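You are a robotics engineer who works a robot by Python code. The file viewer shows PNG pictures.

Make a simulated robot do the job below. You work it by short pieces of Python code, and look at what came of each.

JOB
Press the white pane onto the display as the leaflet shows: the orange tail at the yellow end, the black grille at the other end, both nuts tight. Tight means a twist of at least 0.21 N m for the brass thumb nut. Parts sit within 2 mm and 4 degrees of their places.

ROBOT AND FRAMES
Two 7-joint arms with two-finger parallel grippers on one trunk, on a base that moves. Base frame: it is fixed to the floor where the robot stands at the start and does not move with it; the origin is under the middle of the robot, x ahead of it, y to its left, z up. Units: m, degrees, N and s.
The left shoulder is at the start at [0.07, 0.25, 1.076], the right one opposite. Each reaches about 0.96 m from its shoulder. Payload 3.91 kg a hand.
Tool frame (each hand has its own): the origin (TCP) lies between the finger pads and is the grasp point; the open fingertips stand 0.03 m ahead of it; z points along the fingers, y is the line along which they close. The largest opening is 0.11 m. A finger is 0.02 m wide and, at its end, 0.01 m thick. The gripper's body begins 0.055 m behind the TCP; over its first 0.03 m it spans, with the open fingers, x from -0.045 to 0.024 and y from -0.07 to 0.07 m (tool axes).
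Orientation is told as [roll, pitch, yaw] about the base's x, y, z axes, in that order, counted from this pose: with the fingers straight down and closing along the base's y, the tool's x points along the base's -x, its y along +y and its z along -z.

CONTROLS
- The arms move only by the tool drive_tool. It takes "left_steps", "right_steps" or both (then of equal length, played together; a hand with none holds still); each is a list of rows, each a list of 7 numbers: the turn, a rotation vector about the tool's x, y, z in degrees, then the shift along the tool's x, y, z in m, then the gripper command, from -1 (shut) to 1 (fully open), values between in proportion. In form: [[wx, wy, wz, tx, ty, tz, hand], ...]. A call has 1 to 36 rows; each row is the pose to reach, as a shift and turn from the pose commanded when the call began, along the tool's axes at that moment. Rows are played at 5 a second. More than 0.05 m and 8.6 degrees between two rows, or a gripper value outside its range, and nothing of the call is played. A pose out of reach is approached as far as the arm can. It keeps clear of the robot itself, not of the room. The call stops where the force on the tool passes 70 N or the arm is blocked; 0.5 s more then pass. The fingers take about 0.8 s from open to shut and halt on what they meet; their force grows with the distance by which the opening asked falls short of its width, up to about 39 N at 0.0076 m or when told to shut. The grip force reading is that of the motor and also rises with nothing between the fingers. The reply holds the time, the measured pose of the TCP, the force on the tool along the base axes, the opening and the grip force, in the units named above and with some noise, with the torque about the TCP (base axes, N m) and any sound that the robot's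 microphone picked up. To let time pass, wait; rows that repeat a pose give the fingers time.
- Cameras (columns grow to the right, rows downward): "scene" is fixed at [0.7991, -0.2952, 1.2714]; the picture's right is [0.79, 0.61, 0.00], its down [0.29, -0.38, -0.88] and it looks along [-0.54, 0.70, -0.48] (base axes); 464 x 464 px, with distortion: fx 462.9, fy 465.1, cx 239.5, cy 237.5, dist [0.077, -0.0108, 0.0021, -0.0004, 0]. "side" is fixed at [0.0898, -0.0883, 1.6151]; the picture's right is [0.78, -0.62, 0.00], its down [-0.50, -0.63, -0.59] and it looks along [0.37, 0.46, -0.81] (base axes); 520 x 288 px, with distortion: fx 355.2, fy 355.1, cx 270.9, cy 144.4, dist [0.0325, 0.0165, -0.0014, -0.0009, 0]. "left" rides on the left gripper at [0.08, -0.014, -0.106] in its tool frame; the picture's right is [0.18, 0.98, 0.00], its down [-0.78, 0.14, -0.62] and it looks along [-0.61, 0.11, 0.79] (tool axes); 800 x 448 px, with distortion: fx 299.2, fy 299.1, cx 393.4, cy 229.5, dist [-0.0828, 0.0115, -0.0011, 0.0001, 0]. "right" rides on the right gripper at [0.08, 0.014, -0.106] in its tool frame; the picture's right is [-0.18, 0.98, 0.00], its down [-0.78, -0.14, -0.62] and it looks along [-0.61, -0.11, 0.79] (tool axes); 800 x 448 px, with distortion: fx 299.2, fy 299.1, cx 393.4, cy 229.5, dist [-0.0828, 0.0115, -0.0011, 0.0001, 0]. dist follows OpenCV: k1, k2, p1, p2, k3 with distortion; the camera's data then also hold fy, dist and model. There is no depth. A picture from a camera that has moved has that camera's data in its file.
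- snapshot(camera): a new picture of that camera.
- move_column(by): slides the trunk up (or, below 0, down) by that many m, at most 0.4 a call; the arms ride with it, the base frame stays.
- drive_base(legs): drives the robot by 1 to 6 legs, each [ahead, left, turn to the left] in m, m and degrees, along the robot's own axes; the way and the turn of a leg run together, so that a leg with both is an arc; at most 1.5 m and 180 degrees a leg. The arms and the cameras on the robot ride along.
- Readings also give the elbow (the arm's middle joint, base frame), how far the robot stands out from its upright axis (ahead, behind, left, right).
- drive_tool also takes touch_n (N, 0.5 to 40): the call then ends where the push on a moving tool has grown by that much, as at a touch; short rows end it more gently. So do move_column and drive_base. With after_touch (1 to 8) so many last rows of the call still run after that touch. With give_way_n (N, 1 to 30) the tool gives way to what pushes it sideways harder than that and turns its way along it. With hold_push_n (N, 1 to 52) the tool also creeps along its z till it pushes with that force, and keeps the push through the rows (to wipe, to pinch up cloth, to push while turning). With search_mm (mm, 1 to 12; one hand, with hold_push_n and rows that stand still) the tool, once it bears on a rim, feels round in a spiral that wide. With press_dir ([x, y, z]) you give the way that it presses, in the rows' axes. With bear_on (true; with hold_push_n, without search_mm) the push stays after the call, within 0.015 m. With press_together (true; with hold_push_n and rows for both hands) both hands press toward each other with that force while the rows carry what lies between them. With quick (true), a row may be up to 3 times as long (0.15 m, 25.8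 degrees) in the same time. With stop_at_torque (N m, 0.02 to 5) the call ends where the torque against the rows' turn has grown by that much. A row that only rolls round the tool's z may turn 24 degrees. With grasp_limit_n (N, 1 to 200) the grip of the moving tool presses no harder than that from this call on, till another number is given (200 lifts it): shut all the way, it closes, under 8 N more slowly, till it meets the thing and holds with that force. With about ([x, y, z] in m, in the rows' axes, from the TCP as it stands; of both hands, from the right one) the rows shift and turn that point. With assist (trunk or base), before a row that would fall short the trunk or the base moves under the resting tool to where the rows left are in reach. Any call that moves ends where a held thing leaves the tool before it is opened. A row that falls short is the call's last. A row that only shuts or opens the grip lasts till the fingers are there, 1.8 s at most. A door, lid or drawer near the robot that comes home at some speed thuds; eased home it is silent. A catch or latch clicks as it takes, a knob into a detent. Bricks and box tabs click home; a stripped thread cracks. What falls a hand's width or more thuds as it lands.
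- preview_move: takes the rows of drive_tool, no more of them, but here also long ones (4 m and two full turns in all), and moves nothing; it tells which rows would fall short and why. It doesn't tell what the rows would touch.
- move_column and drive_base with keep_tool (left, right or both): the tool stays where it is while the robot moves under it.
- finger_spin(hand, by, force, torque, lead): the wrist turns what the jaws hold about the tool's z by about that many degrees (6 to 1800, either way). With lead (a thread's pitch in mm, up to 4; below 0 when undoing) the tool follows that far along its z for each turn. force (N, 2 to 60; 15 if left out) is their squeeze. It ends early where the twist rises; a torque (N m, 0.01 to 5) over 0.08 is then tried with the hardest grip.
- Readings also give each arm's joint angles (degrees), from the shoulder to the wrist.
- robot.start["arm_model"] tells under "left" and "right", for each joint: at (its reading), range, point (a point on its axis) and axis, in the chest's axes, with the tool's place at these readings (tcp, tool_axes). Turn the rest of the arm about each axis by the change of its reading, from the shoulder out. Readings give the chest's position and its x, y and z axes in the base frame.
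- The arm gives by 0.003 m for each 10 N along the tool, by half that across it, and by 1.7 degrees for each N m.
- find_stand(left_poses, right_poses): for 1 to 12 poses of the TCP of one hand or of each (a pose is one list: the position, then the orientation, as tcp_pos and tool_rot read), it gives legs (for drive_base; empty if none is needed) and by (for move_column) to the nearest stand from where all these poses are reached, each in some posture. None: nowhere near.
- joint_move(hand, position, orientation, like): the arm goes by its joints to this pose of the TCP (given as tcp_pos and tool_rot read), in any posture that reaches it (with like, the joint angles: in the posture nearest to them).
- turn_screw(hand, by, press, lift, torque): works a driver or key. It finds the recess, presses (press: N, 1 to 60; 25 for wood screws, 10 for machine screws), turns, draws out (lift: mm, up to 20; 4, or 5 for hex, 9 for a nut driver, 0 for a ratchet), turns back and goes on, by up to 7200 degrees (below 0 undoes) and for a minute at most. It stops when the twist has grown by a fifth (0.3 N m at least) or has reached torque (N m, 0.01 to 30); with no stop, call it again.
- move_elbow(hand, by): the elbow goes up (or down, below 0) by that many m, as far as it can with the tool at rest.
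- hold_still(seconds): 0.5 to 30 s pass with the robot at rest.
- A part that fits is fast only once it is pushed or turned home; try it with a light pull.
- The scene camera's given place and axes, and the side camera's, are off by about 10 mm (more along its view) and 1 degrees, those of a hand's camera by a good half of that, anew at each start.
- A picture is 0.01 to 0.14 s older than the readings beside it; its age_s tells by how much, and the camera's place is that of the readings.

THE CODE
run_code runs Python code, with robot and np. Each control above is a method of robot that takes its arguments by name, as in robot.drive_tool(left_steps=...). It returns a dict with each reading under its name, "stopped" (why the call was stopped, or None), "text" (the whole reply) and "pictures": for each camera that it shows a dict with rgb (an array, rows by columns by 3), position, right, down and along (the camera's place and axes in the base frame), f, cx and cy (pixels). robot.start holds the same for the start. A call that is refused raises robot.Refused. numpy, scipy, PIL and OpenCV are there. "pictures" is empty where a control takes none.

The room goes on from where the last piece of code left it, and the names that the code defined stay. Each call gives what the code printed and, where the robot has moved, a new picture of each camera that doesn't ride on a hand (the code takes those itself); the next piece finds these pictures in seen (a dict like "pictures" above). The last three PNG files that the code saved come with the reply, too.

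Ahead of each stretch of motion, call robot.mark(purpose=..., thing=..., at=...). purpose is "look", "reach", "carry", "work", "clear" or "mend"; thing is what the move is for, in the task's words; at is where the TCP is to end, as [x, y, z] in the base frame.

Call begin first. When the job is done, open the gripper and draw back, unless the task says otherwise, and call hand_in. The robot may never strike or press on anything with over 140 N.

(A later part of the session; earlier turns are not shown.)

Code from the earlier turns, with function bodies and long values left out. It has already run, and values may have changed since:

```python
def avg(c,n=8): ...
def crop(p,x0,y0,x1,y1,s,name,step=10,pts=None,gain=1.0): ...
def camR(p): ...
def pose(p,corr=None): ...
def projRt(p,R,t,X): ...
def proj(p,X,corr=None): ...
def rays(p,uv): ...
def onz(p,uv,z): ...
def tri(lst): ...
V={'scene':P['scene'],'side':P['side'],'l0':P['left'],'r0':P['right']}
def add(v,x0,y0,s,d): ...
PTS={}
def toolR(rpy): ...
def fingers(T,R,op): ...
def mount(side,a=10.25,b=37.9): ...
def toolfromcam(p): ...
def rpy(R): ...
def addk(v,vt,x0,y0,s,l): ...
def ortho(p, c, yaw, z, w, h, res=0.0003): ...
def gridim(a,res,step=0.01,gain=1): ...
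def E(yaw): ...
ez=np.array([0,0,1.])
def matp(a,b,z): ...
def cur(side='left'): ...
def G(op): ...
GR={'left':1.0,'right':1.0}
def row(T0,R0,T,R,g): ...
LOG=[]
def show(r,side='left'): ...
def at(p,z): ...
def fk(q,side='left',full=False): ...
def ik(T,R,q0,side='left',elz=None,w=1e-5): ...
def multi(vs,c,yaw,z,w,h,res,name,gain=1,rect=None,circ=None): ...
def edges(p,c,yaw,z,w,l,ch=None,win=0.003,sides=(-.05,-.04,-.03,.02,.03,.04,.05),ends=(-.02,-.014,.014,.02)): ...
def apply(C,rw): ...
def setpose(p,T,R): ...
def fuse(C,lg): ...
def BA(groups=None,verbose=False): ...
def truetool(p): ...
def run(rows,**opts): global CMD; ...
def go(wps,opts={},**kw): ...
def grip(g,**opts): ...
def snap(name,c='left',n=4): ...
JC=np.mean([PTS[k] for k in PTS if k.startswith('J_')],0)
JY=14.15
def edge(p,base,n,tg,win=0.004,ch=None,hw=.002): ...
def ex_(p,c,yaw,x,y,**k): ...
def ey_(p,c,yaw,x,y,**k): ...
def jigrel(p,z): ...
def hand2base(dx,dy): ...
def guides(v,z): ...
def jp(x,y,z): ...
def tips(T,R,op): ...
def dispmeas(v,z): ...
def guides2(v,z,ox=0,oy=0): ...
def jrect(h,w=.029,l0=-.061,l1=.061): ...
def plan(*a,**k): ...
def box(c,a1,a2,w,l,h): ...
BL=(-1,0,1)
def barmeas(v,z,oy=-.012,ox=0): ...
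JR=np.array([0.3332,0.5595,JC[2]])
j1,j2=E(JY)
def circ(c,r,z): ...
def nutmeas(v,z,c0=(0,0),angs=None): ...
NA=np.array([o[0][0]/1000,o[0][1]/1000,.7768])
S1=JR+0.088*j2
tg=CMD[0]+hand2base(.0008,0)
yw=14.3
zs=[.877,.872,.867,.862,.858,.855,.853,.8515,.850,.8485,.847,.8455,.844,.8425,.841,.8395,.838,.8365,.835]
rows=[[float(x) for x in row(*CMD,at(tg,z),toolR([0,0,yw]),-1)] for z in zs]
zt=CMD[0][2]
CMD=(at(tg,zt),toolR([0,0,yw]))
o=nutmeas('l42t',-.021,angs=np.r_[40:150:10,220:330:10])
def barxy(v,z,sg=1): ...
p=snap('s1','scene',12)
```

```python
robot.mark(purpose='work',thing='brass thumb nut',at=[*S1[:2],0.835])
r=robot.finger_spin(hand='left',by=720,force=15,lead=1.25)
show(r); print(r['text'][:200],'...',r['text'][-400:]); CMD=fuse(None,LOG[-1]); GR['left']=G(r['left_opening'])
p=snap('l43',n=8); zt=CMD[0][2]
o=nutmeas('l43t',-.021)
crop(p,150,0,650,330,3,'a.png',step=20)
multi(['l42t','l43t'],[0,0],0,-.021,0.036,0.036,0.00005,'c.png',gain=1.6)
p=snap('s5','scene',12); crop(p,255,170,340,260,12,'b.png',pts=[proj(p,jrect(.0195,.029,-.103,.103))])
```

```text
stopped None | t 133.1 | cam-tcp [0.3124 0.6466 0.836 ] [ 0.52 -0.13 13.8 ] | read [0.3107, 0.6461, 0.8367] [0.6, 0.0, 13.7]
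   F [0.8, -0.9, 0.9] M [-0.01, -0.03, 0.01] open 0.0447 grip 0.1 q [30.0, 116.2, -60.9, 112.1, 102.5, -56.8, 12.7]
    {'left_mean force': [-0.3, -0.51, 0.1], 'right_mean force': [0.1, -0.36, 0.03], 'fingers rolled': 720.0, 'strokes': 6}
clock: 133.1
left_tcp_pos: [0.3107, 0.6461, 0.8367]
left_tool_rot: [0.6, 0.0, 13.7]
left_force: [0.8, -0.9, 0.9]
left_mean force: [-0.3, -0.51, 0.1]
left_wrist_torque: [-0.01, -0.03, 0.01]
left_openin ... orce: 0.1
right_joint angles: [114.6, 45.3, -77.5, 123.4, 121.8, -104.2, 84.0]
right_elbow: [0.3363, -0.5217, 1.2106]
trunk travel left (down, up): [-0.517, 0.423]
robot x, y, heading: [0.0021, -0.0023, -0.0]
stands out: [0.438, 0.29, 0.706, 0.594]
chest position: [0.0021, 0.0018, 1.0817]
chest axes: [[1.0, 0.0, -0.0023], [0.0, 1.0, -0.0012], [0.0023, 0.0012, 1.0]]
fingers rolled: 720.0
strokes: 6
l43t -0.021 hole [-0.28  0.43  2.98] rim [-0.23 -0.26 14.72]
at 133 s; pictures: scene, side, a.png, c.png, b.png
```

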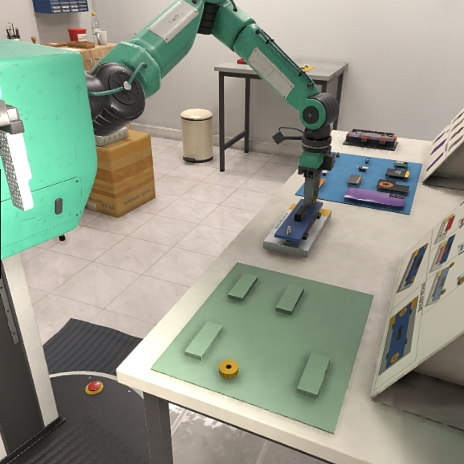

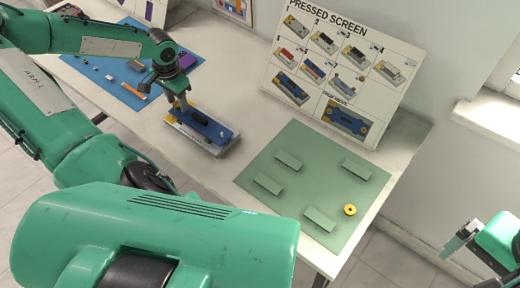

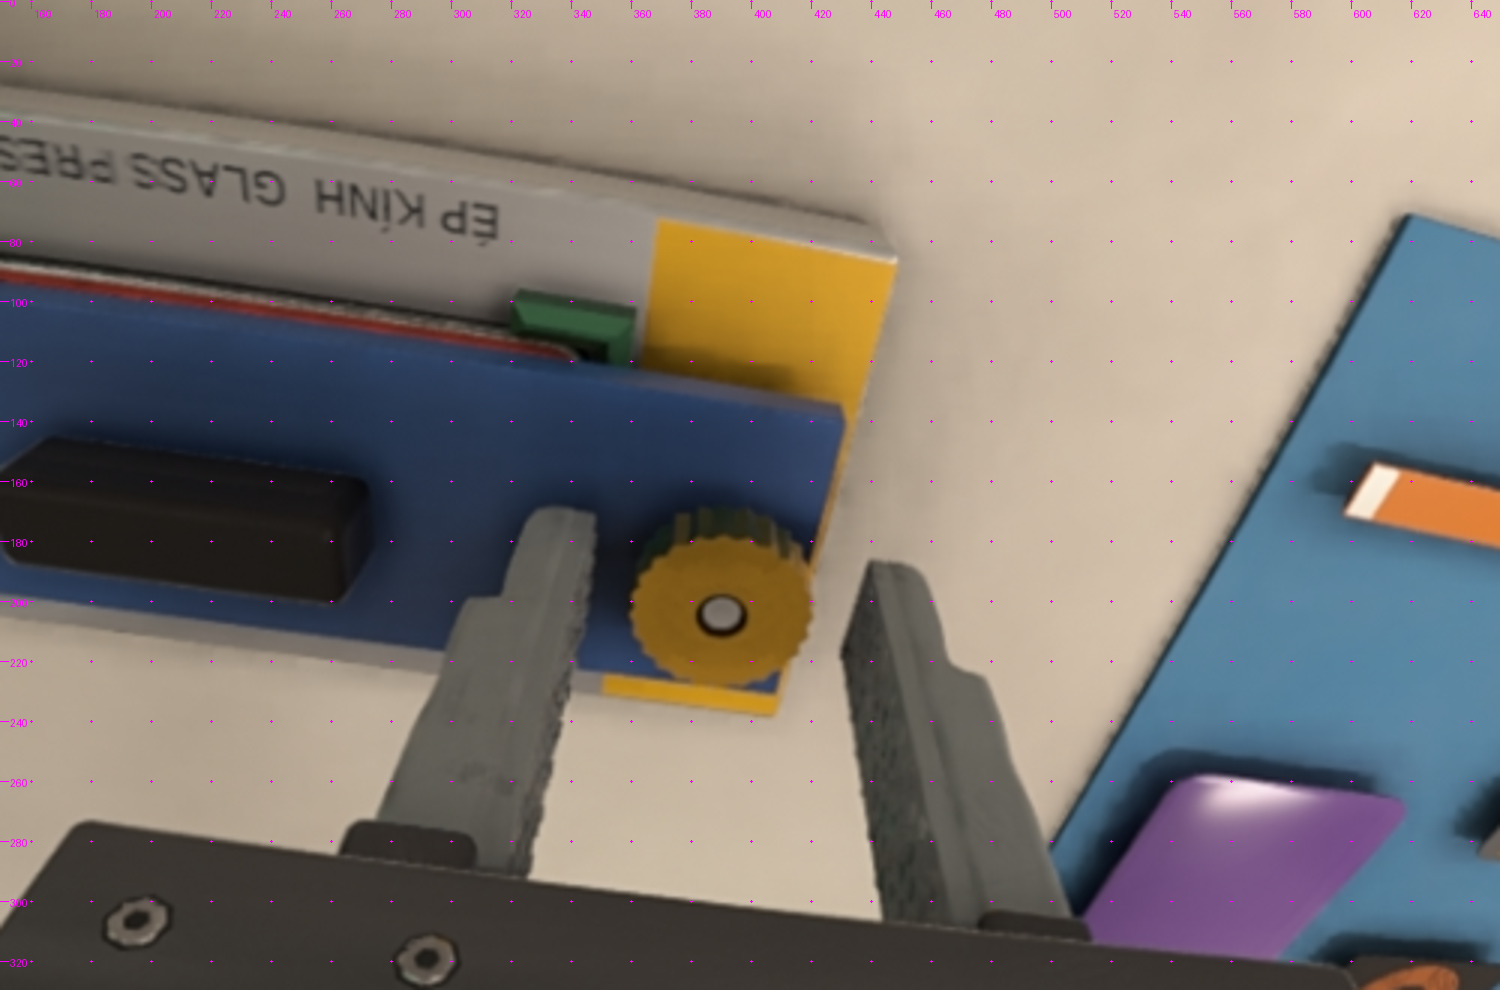

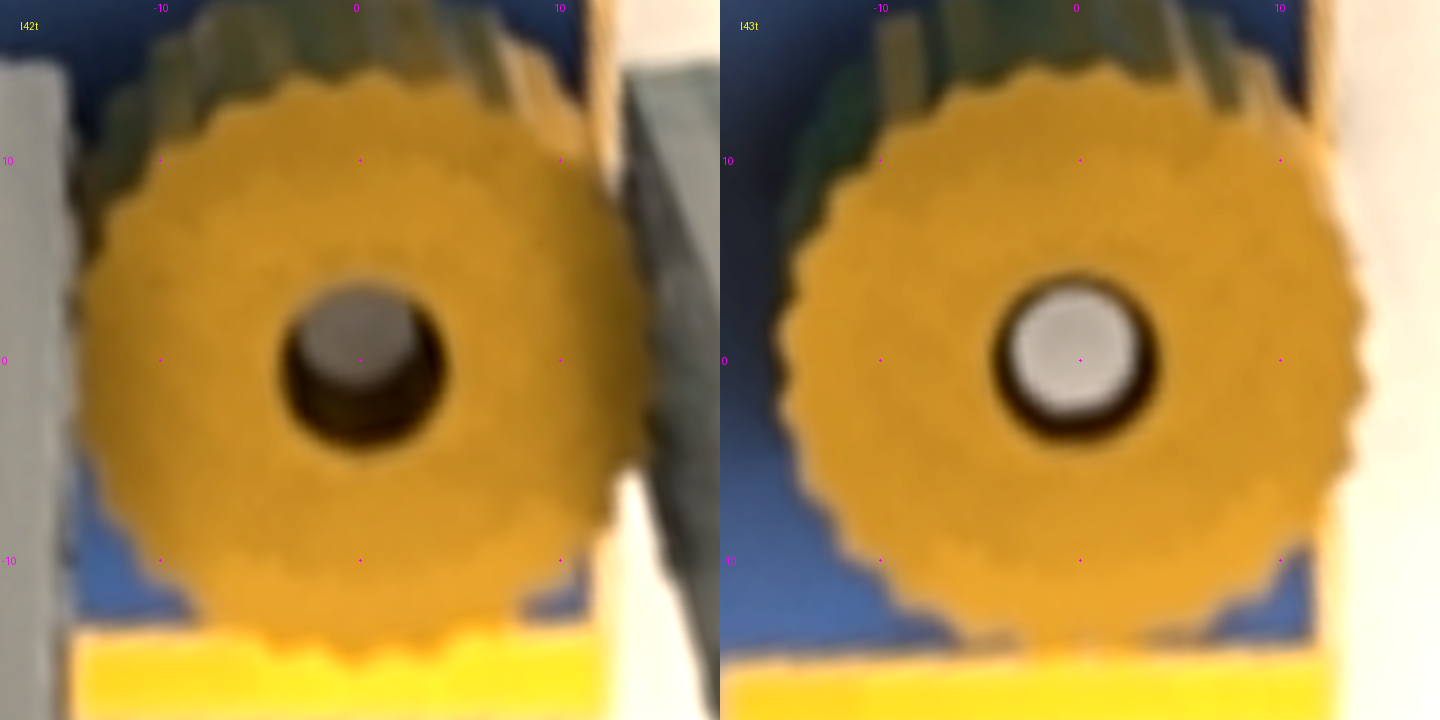

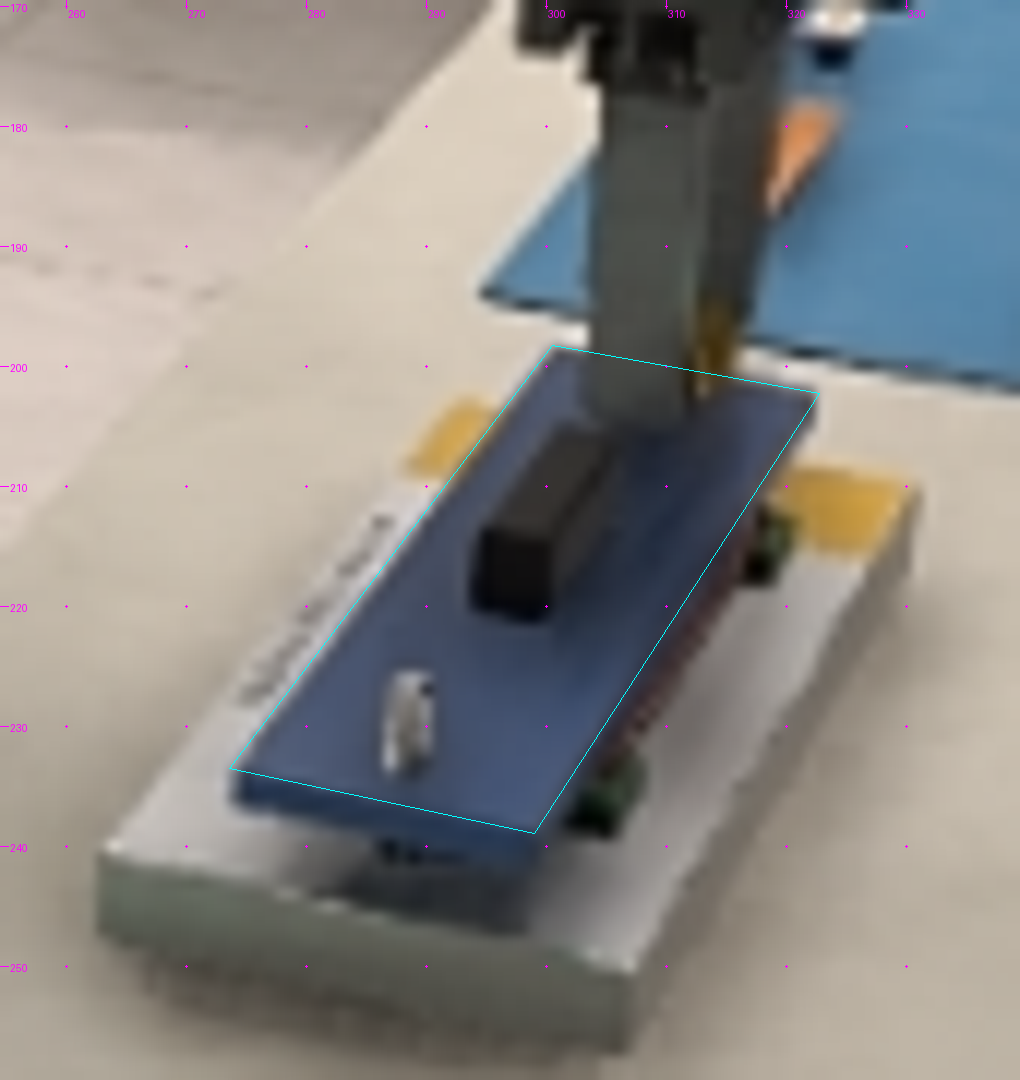

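```python
r=robot.finger_spin(hand='left',by=240,force=15,lead=1.25)
show(r); print(r['text'][-200:]); CMD=fuse(None,LOG[-1]); GR['left']=G(r['left_opening'])
p=snap('l44',n=8); zt=CMD[0][2]
o=nutmeas('l44t',-.021)
crop(p,150,0,650,330,3,'a.png',step=20)
multi(['l43t','l44t'],[0,0],0,-.021,0.036,0.036,0.00005,'c.png',gain=1.6)
p=snap('s6','scene',12); crop(p,255,170,340,260,12,'b.png',pts=[proj(p,jrect(.0195,.029,-.103,.103))])
def barend(v): c=JC+ez*.0125; print(v,'bar end',[ey_(V[v],c,JY,x,-.103,win=.007,hw=.006,ch=BL) for x in(-.018,.018)])
barend('s5'); barend('s6')
```

```text
stopped None | t 144.5 | cam-tcp [0.3112 0.6469 0.8352] [  0.63   0.18 -46.57] | read [0.3109, 0.647, 0.8351] [0.6, 0.1, -46.6]
   F [0.1, -0.7, 0.8] M [-0.01, 0.02, -0.01] open 0.0447 grip 0.1 q [32.7, 115.7, -62.7, 112.3, 101.3, -57.5, -47.2]
    {'left_mean force': [0.1, -0.18, 0.05], 'right_mean force': [-0.02, 0.03, -0.14], 'fingers rolled': 240.0, 'strokes': 3}
3, -0.0]
stands out: [0.438, 0.29, 0.717, 0.594]
chest position: [0.0021, 0.0017, 1.0817]
chest axes: [[1.0, 0.0, -0.0023], [0.0, 1.0, -0.0012], [0.0023, 0.0012, 1.0]]
fingers rolled: 240.0
strokes: 3
l44t -0.021 hole [-0.11 -1.35  3.03] rim [-0.1  -1.38 14.75]
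s5 bar end [-103.55, -105.6]
s6 bar end [-103.6, -105.65]
at 145 s; pictures: scene, side, a.png, c.png, b.png
```

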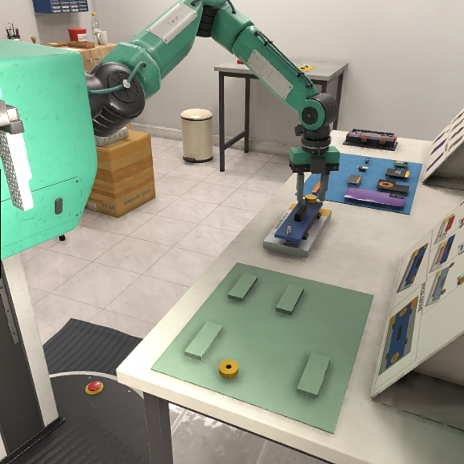

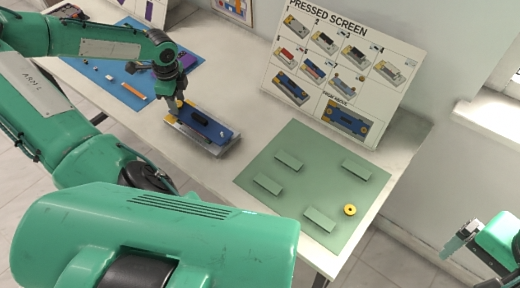

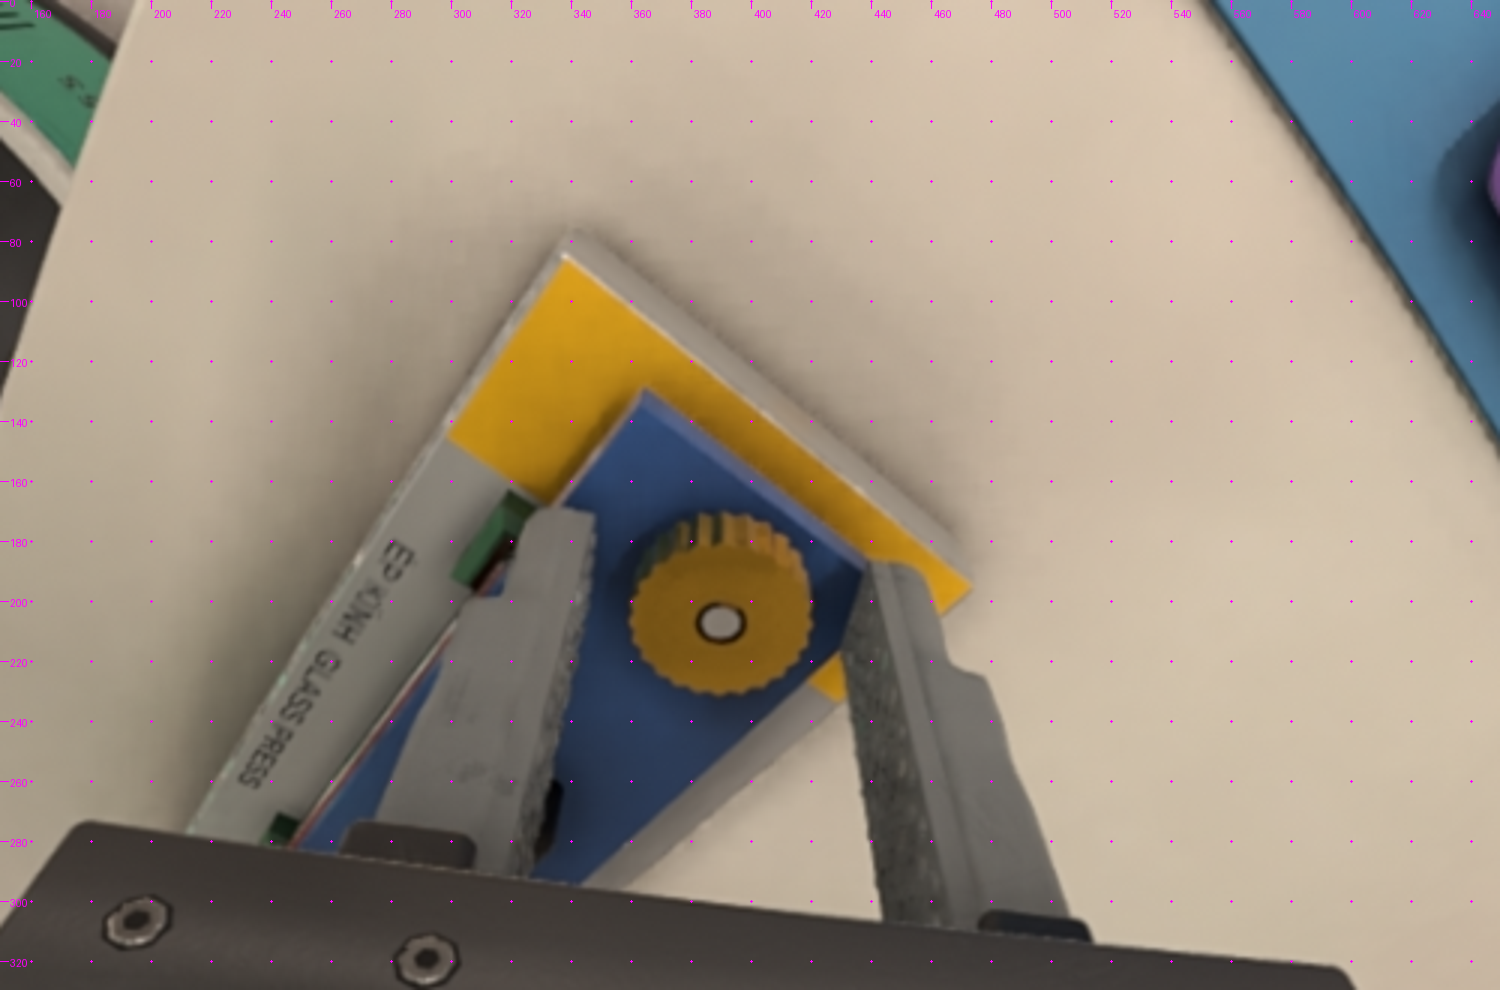

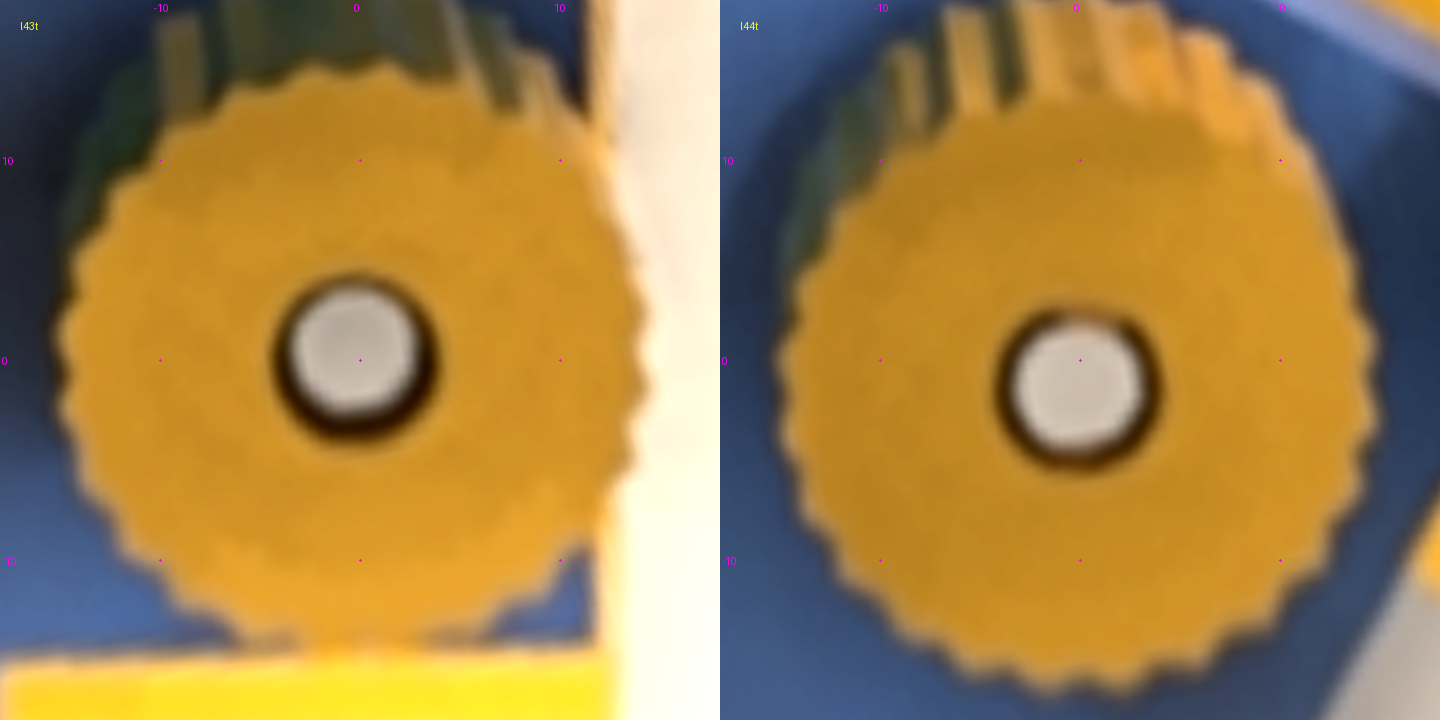

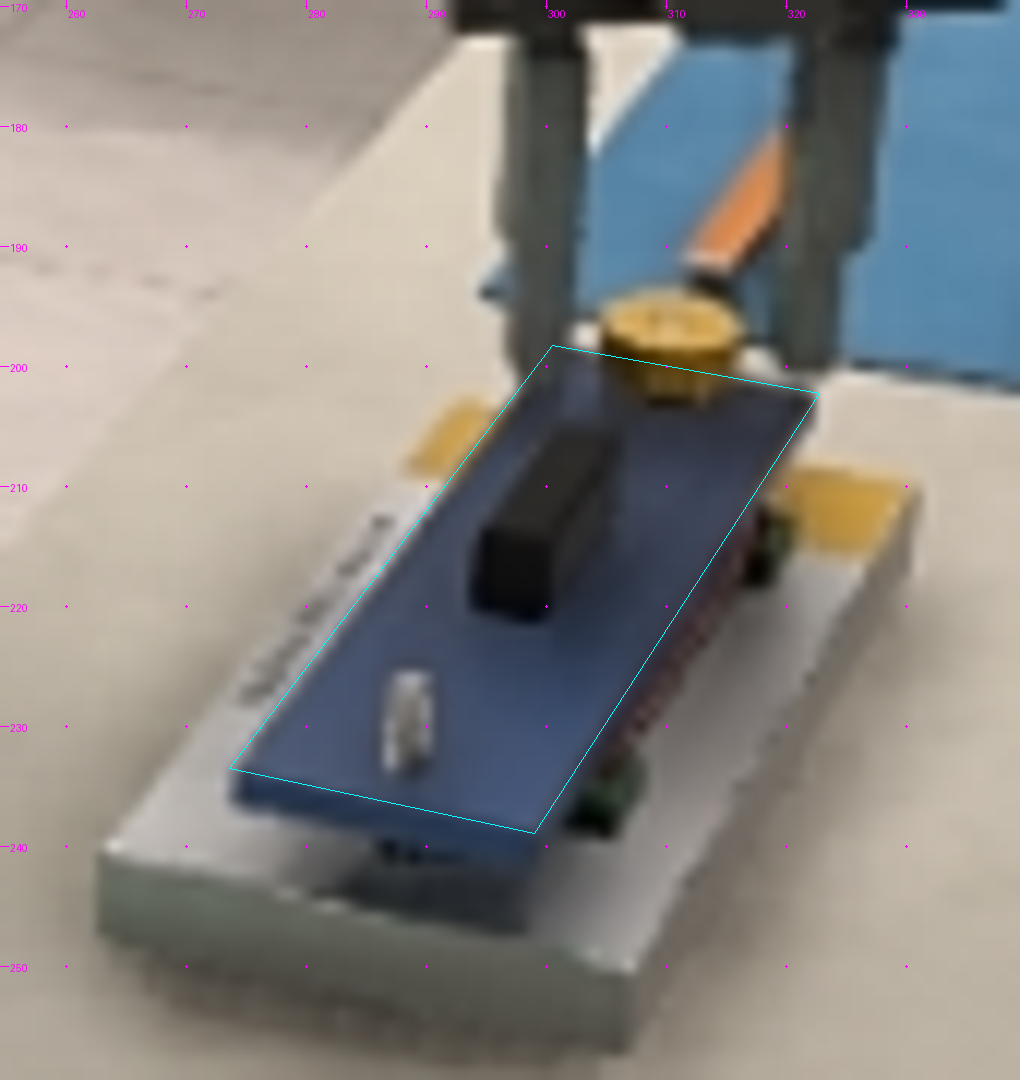

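```python
r=robot.finger_spin(hand='left',by=180,force=15,lead=1.25)
show(r); print(r['text'][-200:]); CMD=fuse(None,LOG[-1]); GR['left']=G(r['left_opening'])
p=snap('l45',n=8); zt=CMD[0][2]
o=nutmeas('l45t',-.021)
multi(['l44t','l45t'],[0,0],0,-.021,0.036,0.036,0.00005,'c.png',gain=1.6)
p=snap('s7','scene',12); crop(p,255,170,340,260,12,'b.png',pts=[proj(p,jrect(.0195,.029,-.103,.103))])
barend('s7')
```

```text
stopped None | t 156.0 | cam-tcp [0.3092 0.6455 0.8359] [  0.59   0.39 -46.91] | read [0.3093, 0.6458, 0.8349] [0.5, 0.4, -46.9]
   F [-0.4, -0.4, 0.0] M [0.01, -0.04, 0.0] open 0.0447 grip 0.2 q [31.7, 116.0, -62.1, 112.5, 101.3, -57.1, -47.3]
    {'left_mean force': [-0.33, 0.33, 0.31], 'right_mean force': [0.31, 0.09, 0.0], 'fingers rolled': 180.0, 'strokes': 3}
23, -0.0]
stands out: [0.438, 0.29, 0.716, 0.595]
chest position: [0.002, 0.0016, 1.0817]
chest axes: [[1.0, 0.0, -0.0022], [0.0, 1.0, -0.0011], [0.0022, 0.0011, 1.0]]
fingers rolled: 180.0
strokes: 3
l45t -0.021 hole [ 0.87 -1.32  3.01] rim [ 0.78 -1.05 14.73]
s7 bar end [-103.65, -105.45]
at 156 s; pictures: scene, side, c.png, b.png
```

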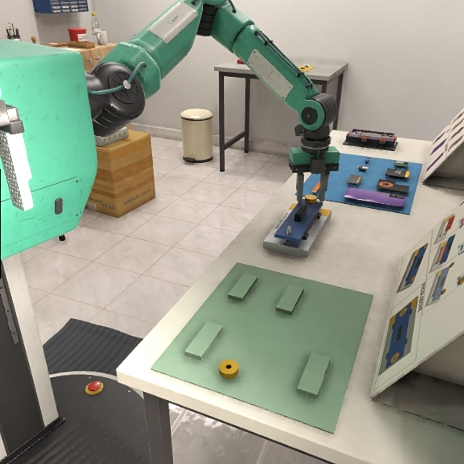

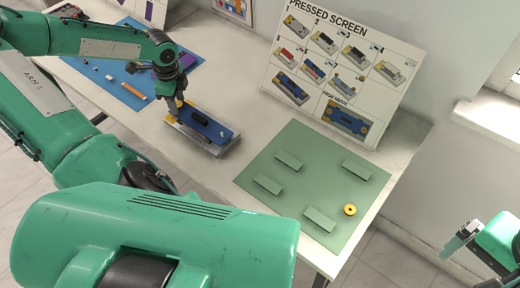

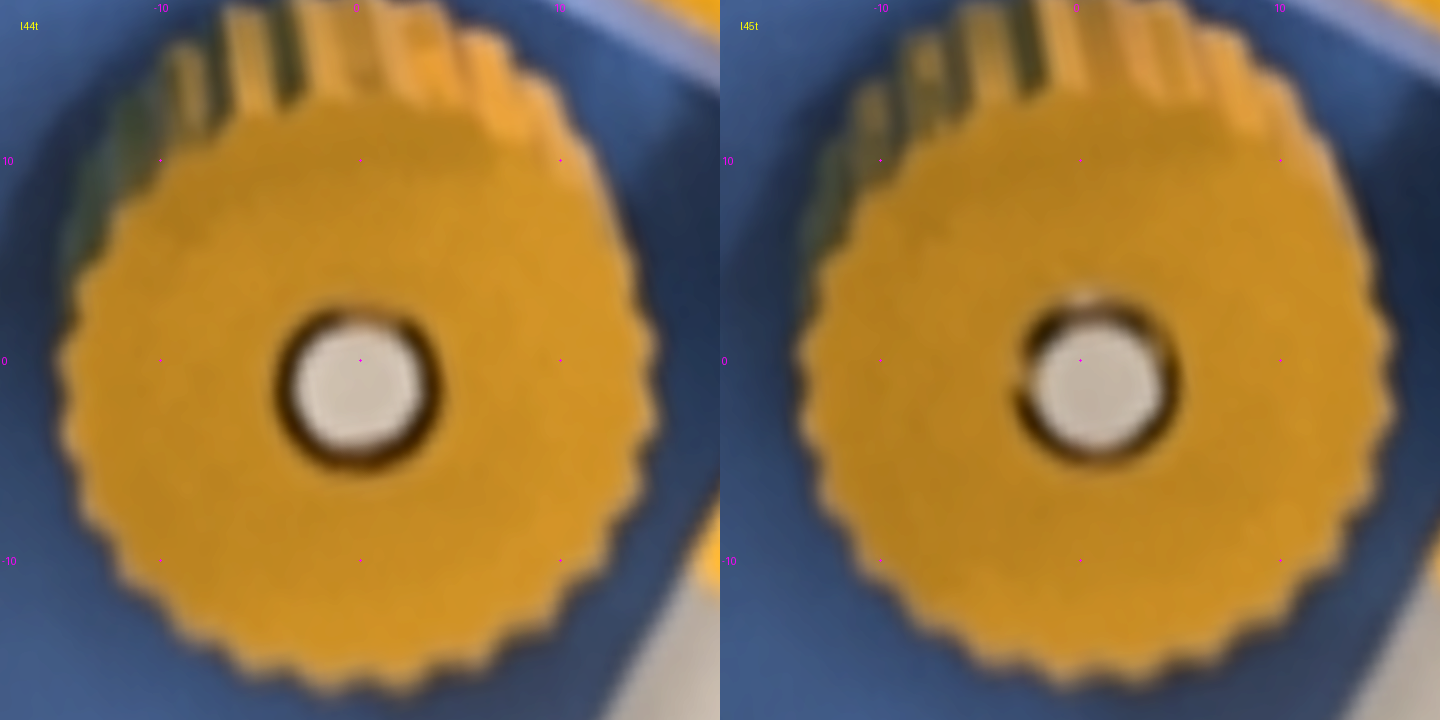

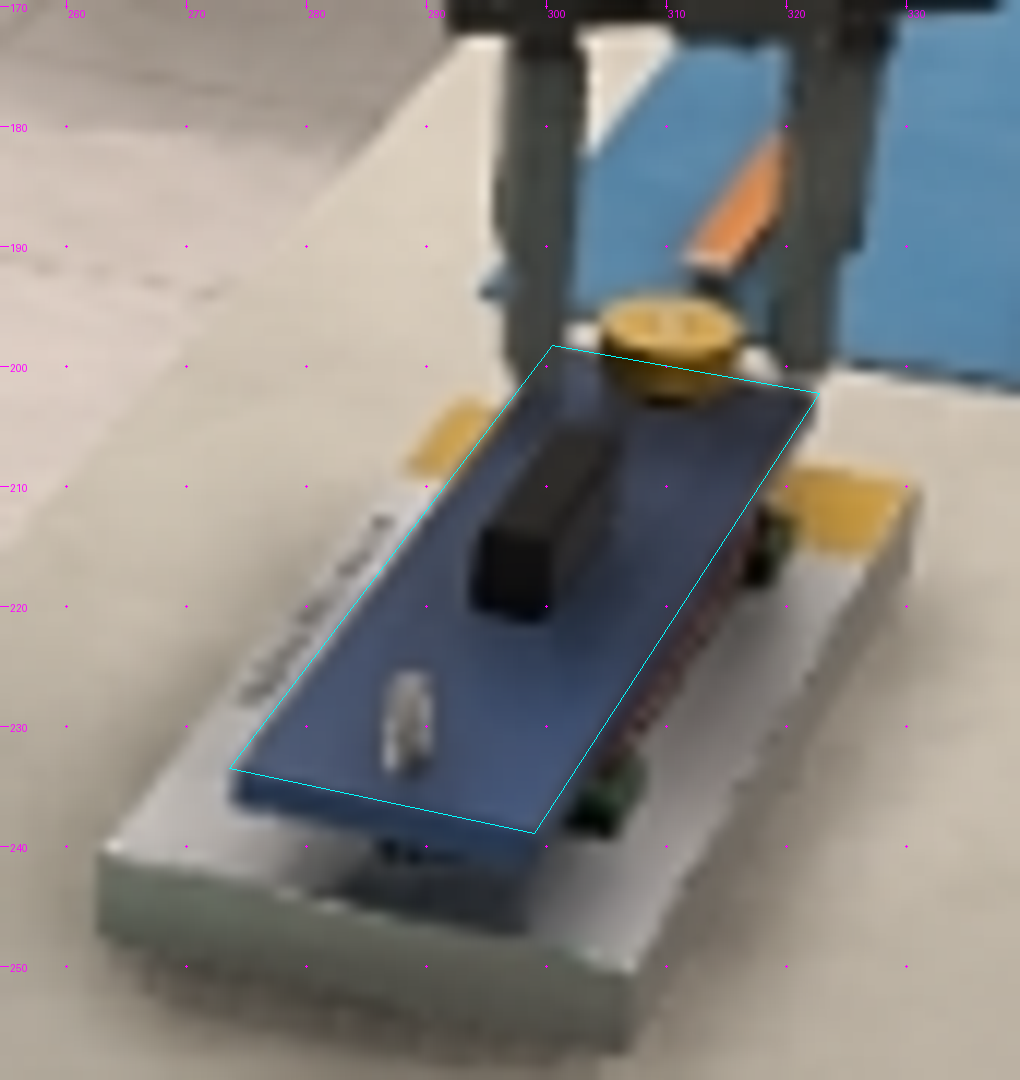

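```python
S1R=CMD[0]+hand2base(.0007,-.0007); print('nut1',S1R)
ps=snap('s8','scene',6); nutmeas('s8',.7768,PTS['nB'])
NB=PTS['nB'].copy()
y0=rpy(CMD[1])[2]
rows=plan([(at(CMD[0],.89),y0),(at(NB,.875),-76),(at(NB,.824),-76)],start=CMD,v=0.044,blend=0.03,g=G(0.05))
t=robot.preview_move(left_steps=rows+[[float(x) for x in row(*CMD,at(NB,.797),toolR([0,0,-76]),0)]])['text']; print(len(rows),t)
if 'every row' in t:
    robot.mark(purpose='reach',thing='second brass thumb nut',at=[*NB[:2],0.798])
    r=run(rows)
    p=snap('l46'); zt=fuse(CMD,LOG[-1])[0][2]
    zn=NB[2]-zt; o=nutmeas('l46t',zn)
    multi(['l46t'],[0,0],0,zn,0.07,0.06,0.0001,'a.png',circ=[(0,0,.015),(0,0,.004)])
```

```text
nut1 [0.3102 0.6456 0.8354]
s8 0.7768 hole [487.24  96.41   4.  ] rim [487.41  96.01  14.34]
18 every row is in reach
stopped None | t 160.6 | cam-tcp [0.49   0.0976 0.82  ] [  0.03   0.16 -75.56] | read [0.4896, 0.0979, 0.8202] [-0.1, 0.1, -75.6]
   F [0.0, -0.7, 0.0] M [0.0, 0.01, -0.01] open 0.0504 grip 0.1 q [72.0, 33.7, -80.2, 114.6, 76.1, -95.9, 3.3]
    {"left joints allow a turn about the tool's z of": [170.0, -170.0]}
   cmd [0.487  0.0966 0.824 ] [  0.   0. -76.] 18 rows
l46t -0.04468082325841527 hole [2.07 0.96 4.15] rim [ 1.73  0.67 15.21]
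at 161 s; pictures: scene, side, a.png
```

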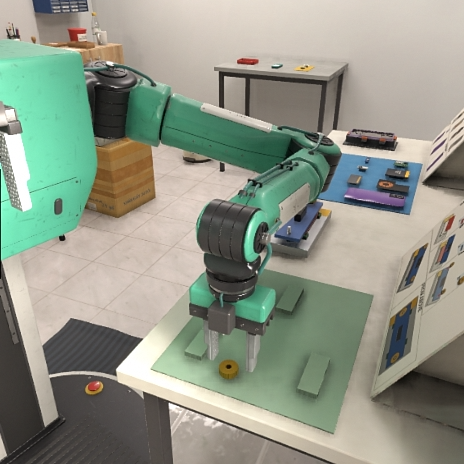

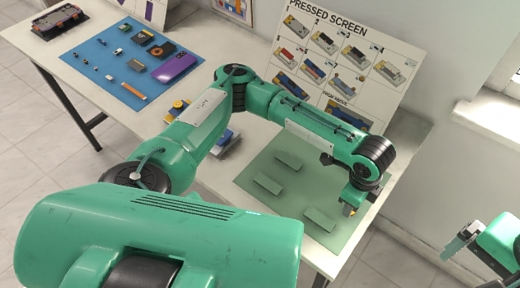

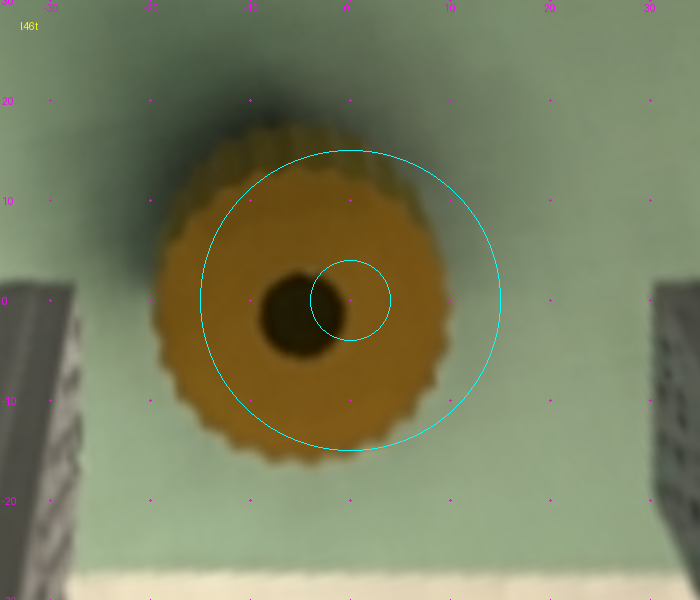

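```python
CMD=fuse(None,LOG[-1]); zt=CMD[0][2]; zn=NB[2]-zt
o=nutmeas('l46t',zn,c0=(-.0047,-.001)); o=o[1]
sc=o[2]/14.6; zn2=.1-(.1-zn)/sc; o=nutmeas('l46t',(zn+zn2)/2,c0=o[:2]/1000)[1]; zn=(zn+zn2)/2
tg=CMD[0]+hand2base(o[0]/1000-.0002,o[1]/1000); yw=rpy(CMD[1])[2]; z1=zt+zn+.021; print(z1)
r=go([(at(tg,.812),yw),(at(tg,z1),yw)],v=0.015,blend=0.005)
p=snap('l47'); o=nutmeas('l47t',-.021)
if np.hypot(*o[1][:2])<1.6 and abs(o[0][0]-o[1][0])<.3 and abs(o[1][2]-14.6)<.2:
    r=grip(-1,grasp_limit_n=25)
    p=snap('l48'); o=nutmeas('l48t',-.021,angs=np.r_[40:150:10,220:330:10])
    multi(['l47t','l48t'],[0,0],0,-.021,0.07,0.06,0.0001,'a.png',circ=[(0,0,.015),(0,0,.004)])
```

```text
l46t -0.04337832521890106 hole [-4.83 -0.86  4.2 ] rim [-4.81 -0.76 14.6 ]
l46t -0.04337832521890106 hole [-4.83 -0.86  4.2 ] rim [-4.81 -0.76 14.6 ]
0.7977141806625562
stopped None | t 161.8 | cam-tcp [0.4855 0.097  0.798 ] [  0.05   0.28 -75.52] | read [0.4864, 0.0951, 0.7975] [-0.1, 0.1, -75.6]
   F [0.0, 0.0, -0.1] M [0.0, -0.02, 0.02] open 0.0504 grip 0.0 q [70.0, 33.6, -81.6, 114.7, 73.7, -94.4, 3.7]
    {"left joints allow a turn about the tool's z of": [170.0, -170.0]}
   cmd [0.4851 0.0958 0.7977] [  0.     0.   -75.58] 4 rows
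l47t -0.021 hole [ 1.15 -0.07  4.16] rim [ 1.14 -0.01 14.61]
stopped None | t 163.0 | cam-tcp [0.4857 0.0961 0.7994] [ -0.26   0.13 -75.69] | read [0.4864, 0.0959, 0.7975] [-0.2, 0.2, -75.6]
   F [0.2, 0.7, 0.4] M [0.0, -0.01, -0.02] open 0.0291 grip 22.6 q [70.1, 33.5, -81.5, 114.5, 73.9, -94.5, 3.5]
    {'left_mean force': [0.05, 0.11, 0.03], 'right_mean force': [0.05, -0.24, 0.02], "left joints allow a turn about the tool's z of": [170.0, -170.0]}
   cmd [0.4851 0.0958 0.7977] [  0.     0.   -75.58] 1 rows
l48t -0.021 hole [0.04 0.47 4.17] rim [-0.01  0.5  14.55]
at 163 s; pictures: scene, side, a.png
```

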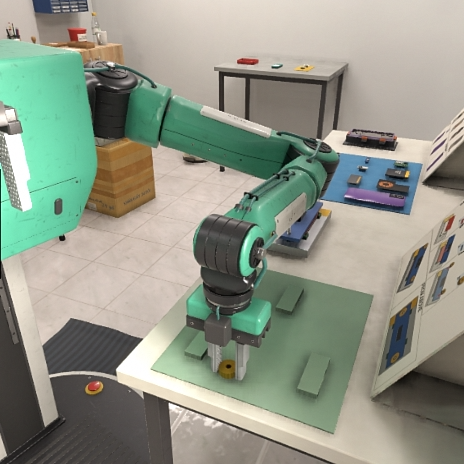

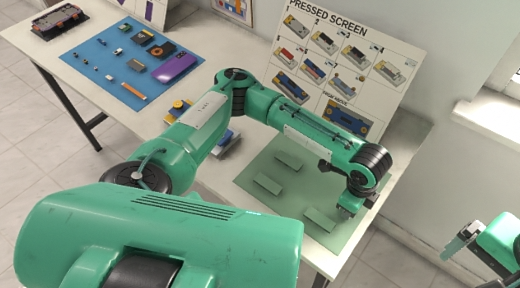

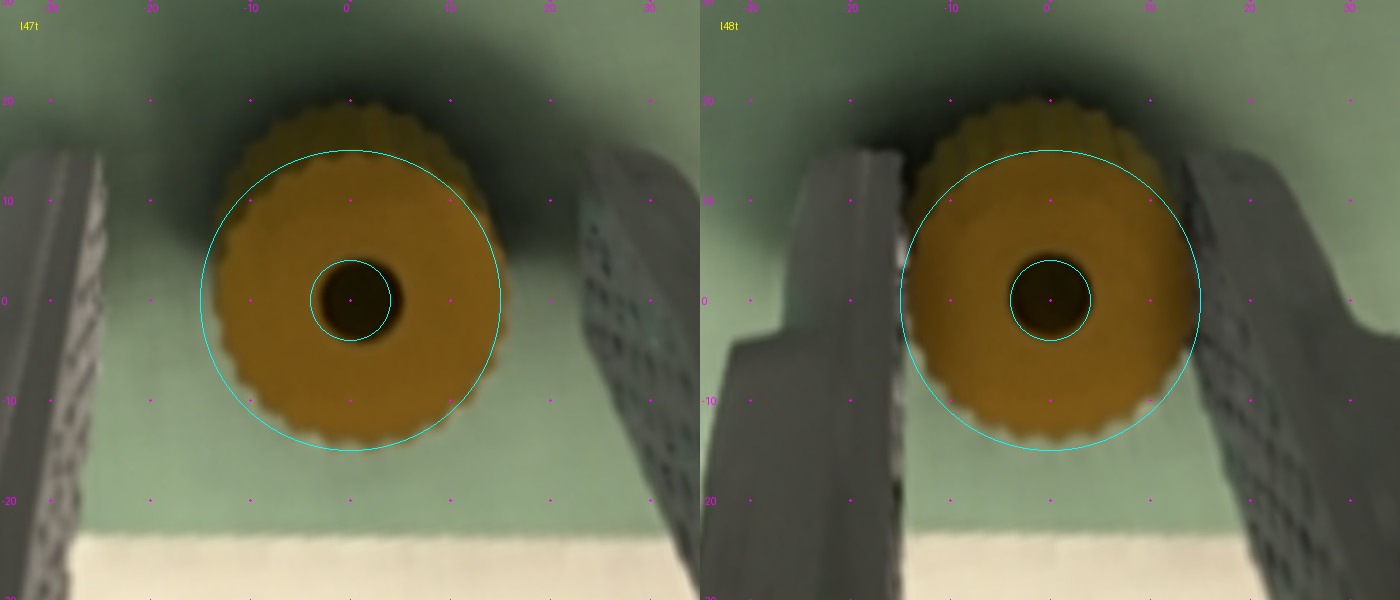

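```python
S2R=S1R-0.176*j2
robot.mark(purpose='carry',thing='second brass thumb nut',at=[*S2R[:2],0.839])
r=go([(at(CMD[0],.885),yw),(at(S2R,.895),14.3),(at(S2R,.885),14.3)],v=0.04,blend=0.04)
p=snap('l49',n=8); zt=fuse(None,LOG[-1])[0][2]
o=nutmeas('l49t',-.021,angs=np.r_[40:150:10,220:330:10])
crop(p,150,0,750,330,2,'a.png',step=20,pts=[proj(p,X) for k,X in PTS.items() if k[0] in 'JS'])
multi(['l49t'],[0,0],0,.813-zt,0.04,0.04,0.00005,'b.png',circ=[(0,0,.003)],gain=1.4)
multi(['l49t'],[0,0],0,.7975-zt,0.16,0.12,0.00015,'c.png',circ=[(0,0,.005)],rect=(.030,.058))
barxy('l49t',.7975-zt,-1)
```

```text
stopped None | t 167.4 | cam-tcp [0.3557 0.4745 0.8863] [ 0.49  0.04 14.01] | read [0.3556, 0.4752, 0.8854] [0.4, 0.2, 14.1]
   F [0.3, 0.0, -1.3] M [0.0, 0.03, 0.02] open 0.0291 grip 22.2 q [67.9, 99.5, -70.9, 130.3, 90.7, -85.9, 45.4]
    {"left joints allow a turn about the tool's z of": [210.0, -120.0]}
   cmd [0.3533 0.475  0.885 ] [ 0.   0.  14.3] 17 rows
l49t -0.021 hole [0.06 0.46 4.2 ] rim [ 0.11  0.46 14.51]
l49t end [-15.85, -15.85] near [30.65, 30.65] far [-28.0, -27.9]
at 167 s; pictures: scene, side, a.png, b.png, c.png
```

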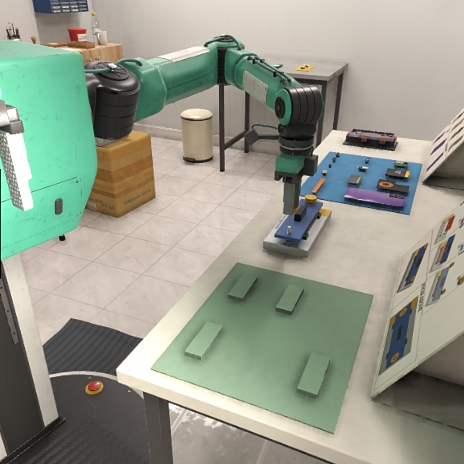

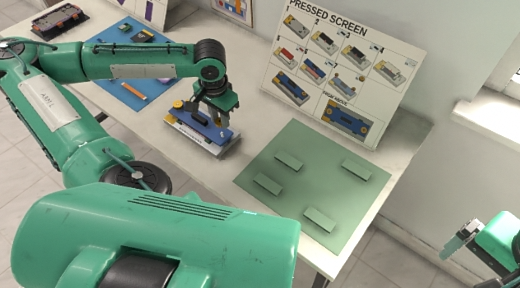

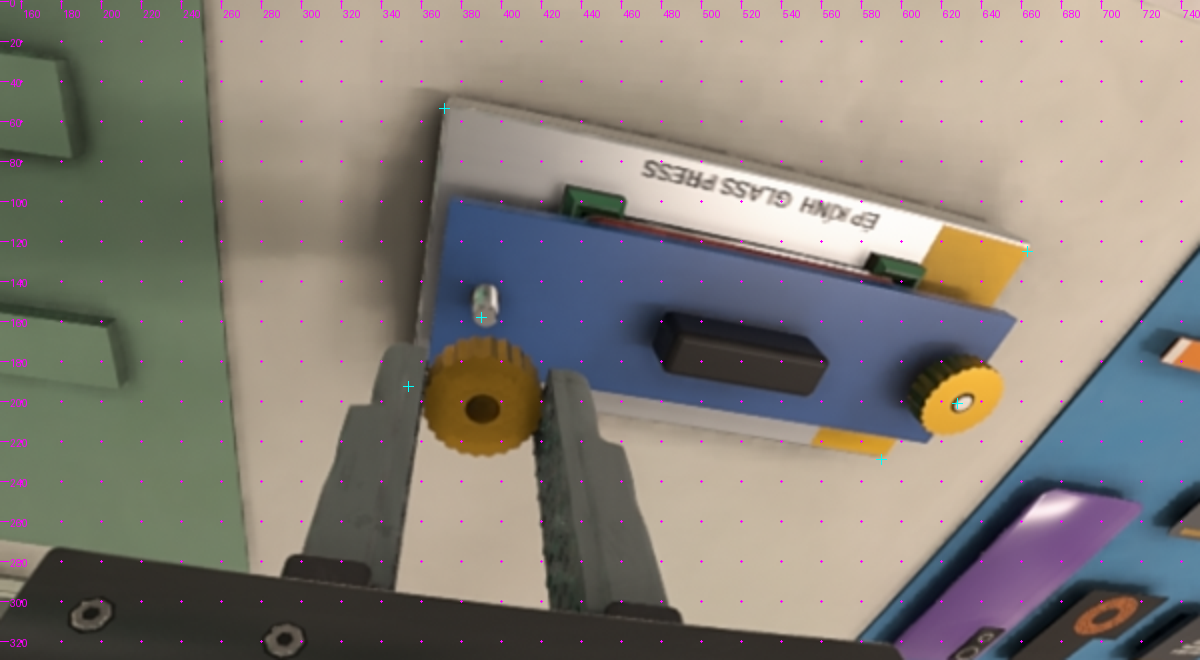

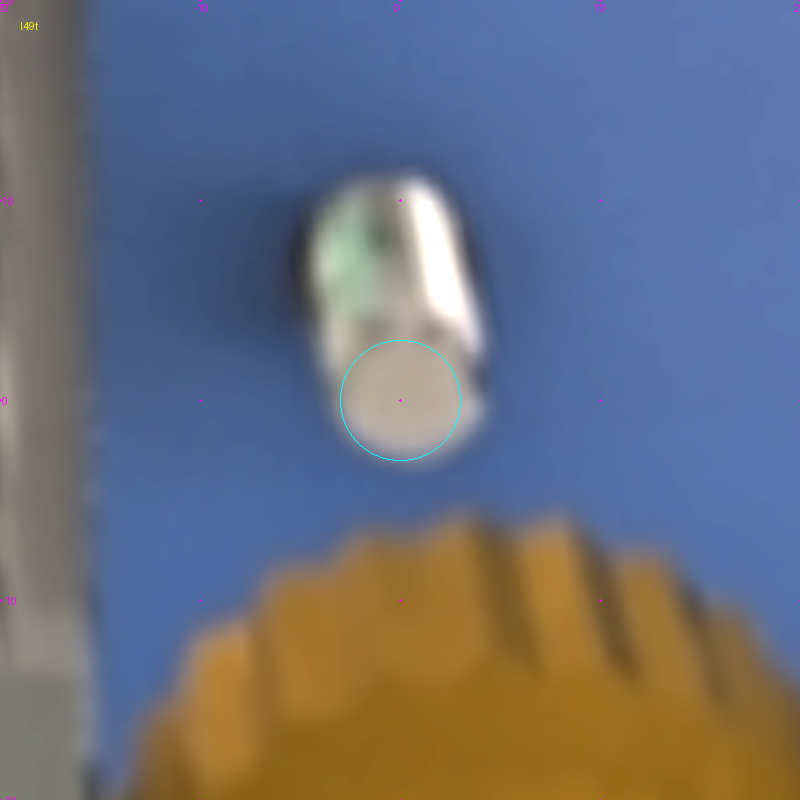

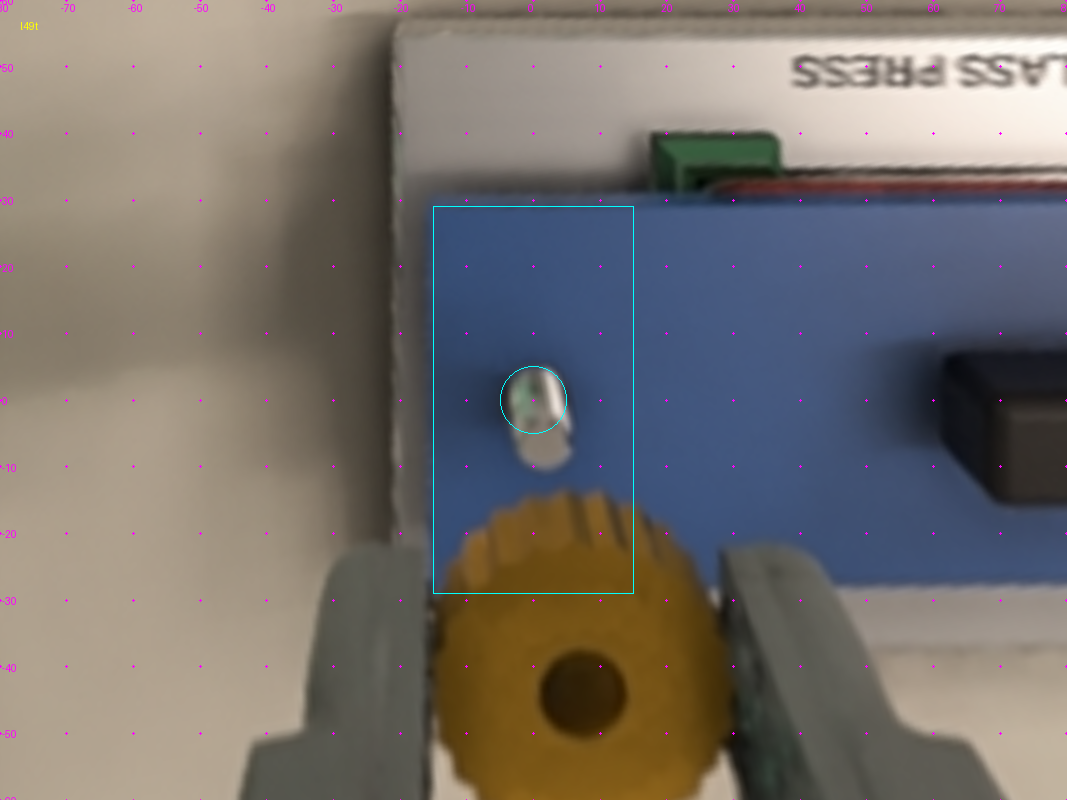

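```python
CMD=fuse(None,LOG[-1])
stud=CMD[0]+CMD[1]@np.array([.0002,.0003,zt-.813]); yw=14.1; Rn=toolR([0.1,0,yw])
tg=stud-Rn@np.array([.00046,.00006,.03]); print(tg-CMD[0])
zs=[.881,.876,.871,.866,.862,.858,.855,.853,.8515,.850,.8485,.847,.8455,.844,.8425,.841,.8395,.838,.8365,.835]
rows=[[float(x) for x in row(*CMD,at(tg,z),Rn,-1)] for z in zs]
r=run(rows,touch_n=3)
zt=CMD[0][2]; CMD=(at(tg,zt),Rn)
p=snap('l50',n=8)
o=nutmeas('l50t',-.021,angs=np.r_[40:150:10,220:330:10])
crop(p,250,0,750,330,3,'a.png',step=20)
multi(['l42t','l50t'],[0,0],0,-.021,0.036,0.036,0.00005,'c.png',gain=1.6)
```

```text
[-0.0001  0.0008 -0.0428]
stopped stopped in row 19 (left hand): the force on the tool changed by as much as was asked; the commanded pose now lies on the row's line, as far along as the tool got | t 171.7 | cam-tcp [0.3564 0.4744 0.8403] [-0.18 -0.03 14.11] | read [0.3551, 0.4758, 0.8397] [-0.1, 0.2, 14.0]
   F [-0.5, 0.7, 0.7] M [-0.04, 0.05, 0.0] open 0.0291 grip 21.7 q [63.5, 99.0, -75.2, 129.6, 85.8, -78.5, 45.6]
    {"left joints allow a turn about the tool's z of": [210.0, -120.0], 'stopped in row 19 (left hand)': "the force on the tool changed by as much as was asked; the commanded pose now lies on the row's line, as far along as the tool got"}
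   cmd [0.3558 0.4751 0.84  ] [-0.14  0.09 14.05] 20 rows
l50t -0.021 hole [0.02 0.95 4.15] rim [ 0.06  0.94 14.52]
at 172 s; pictures: scene, side, a.png, c.png
```

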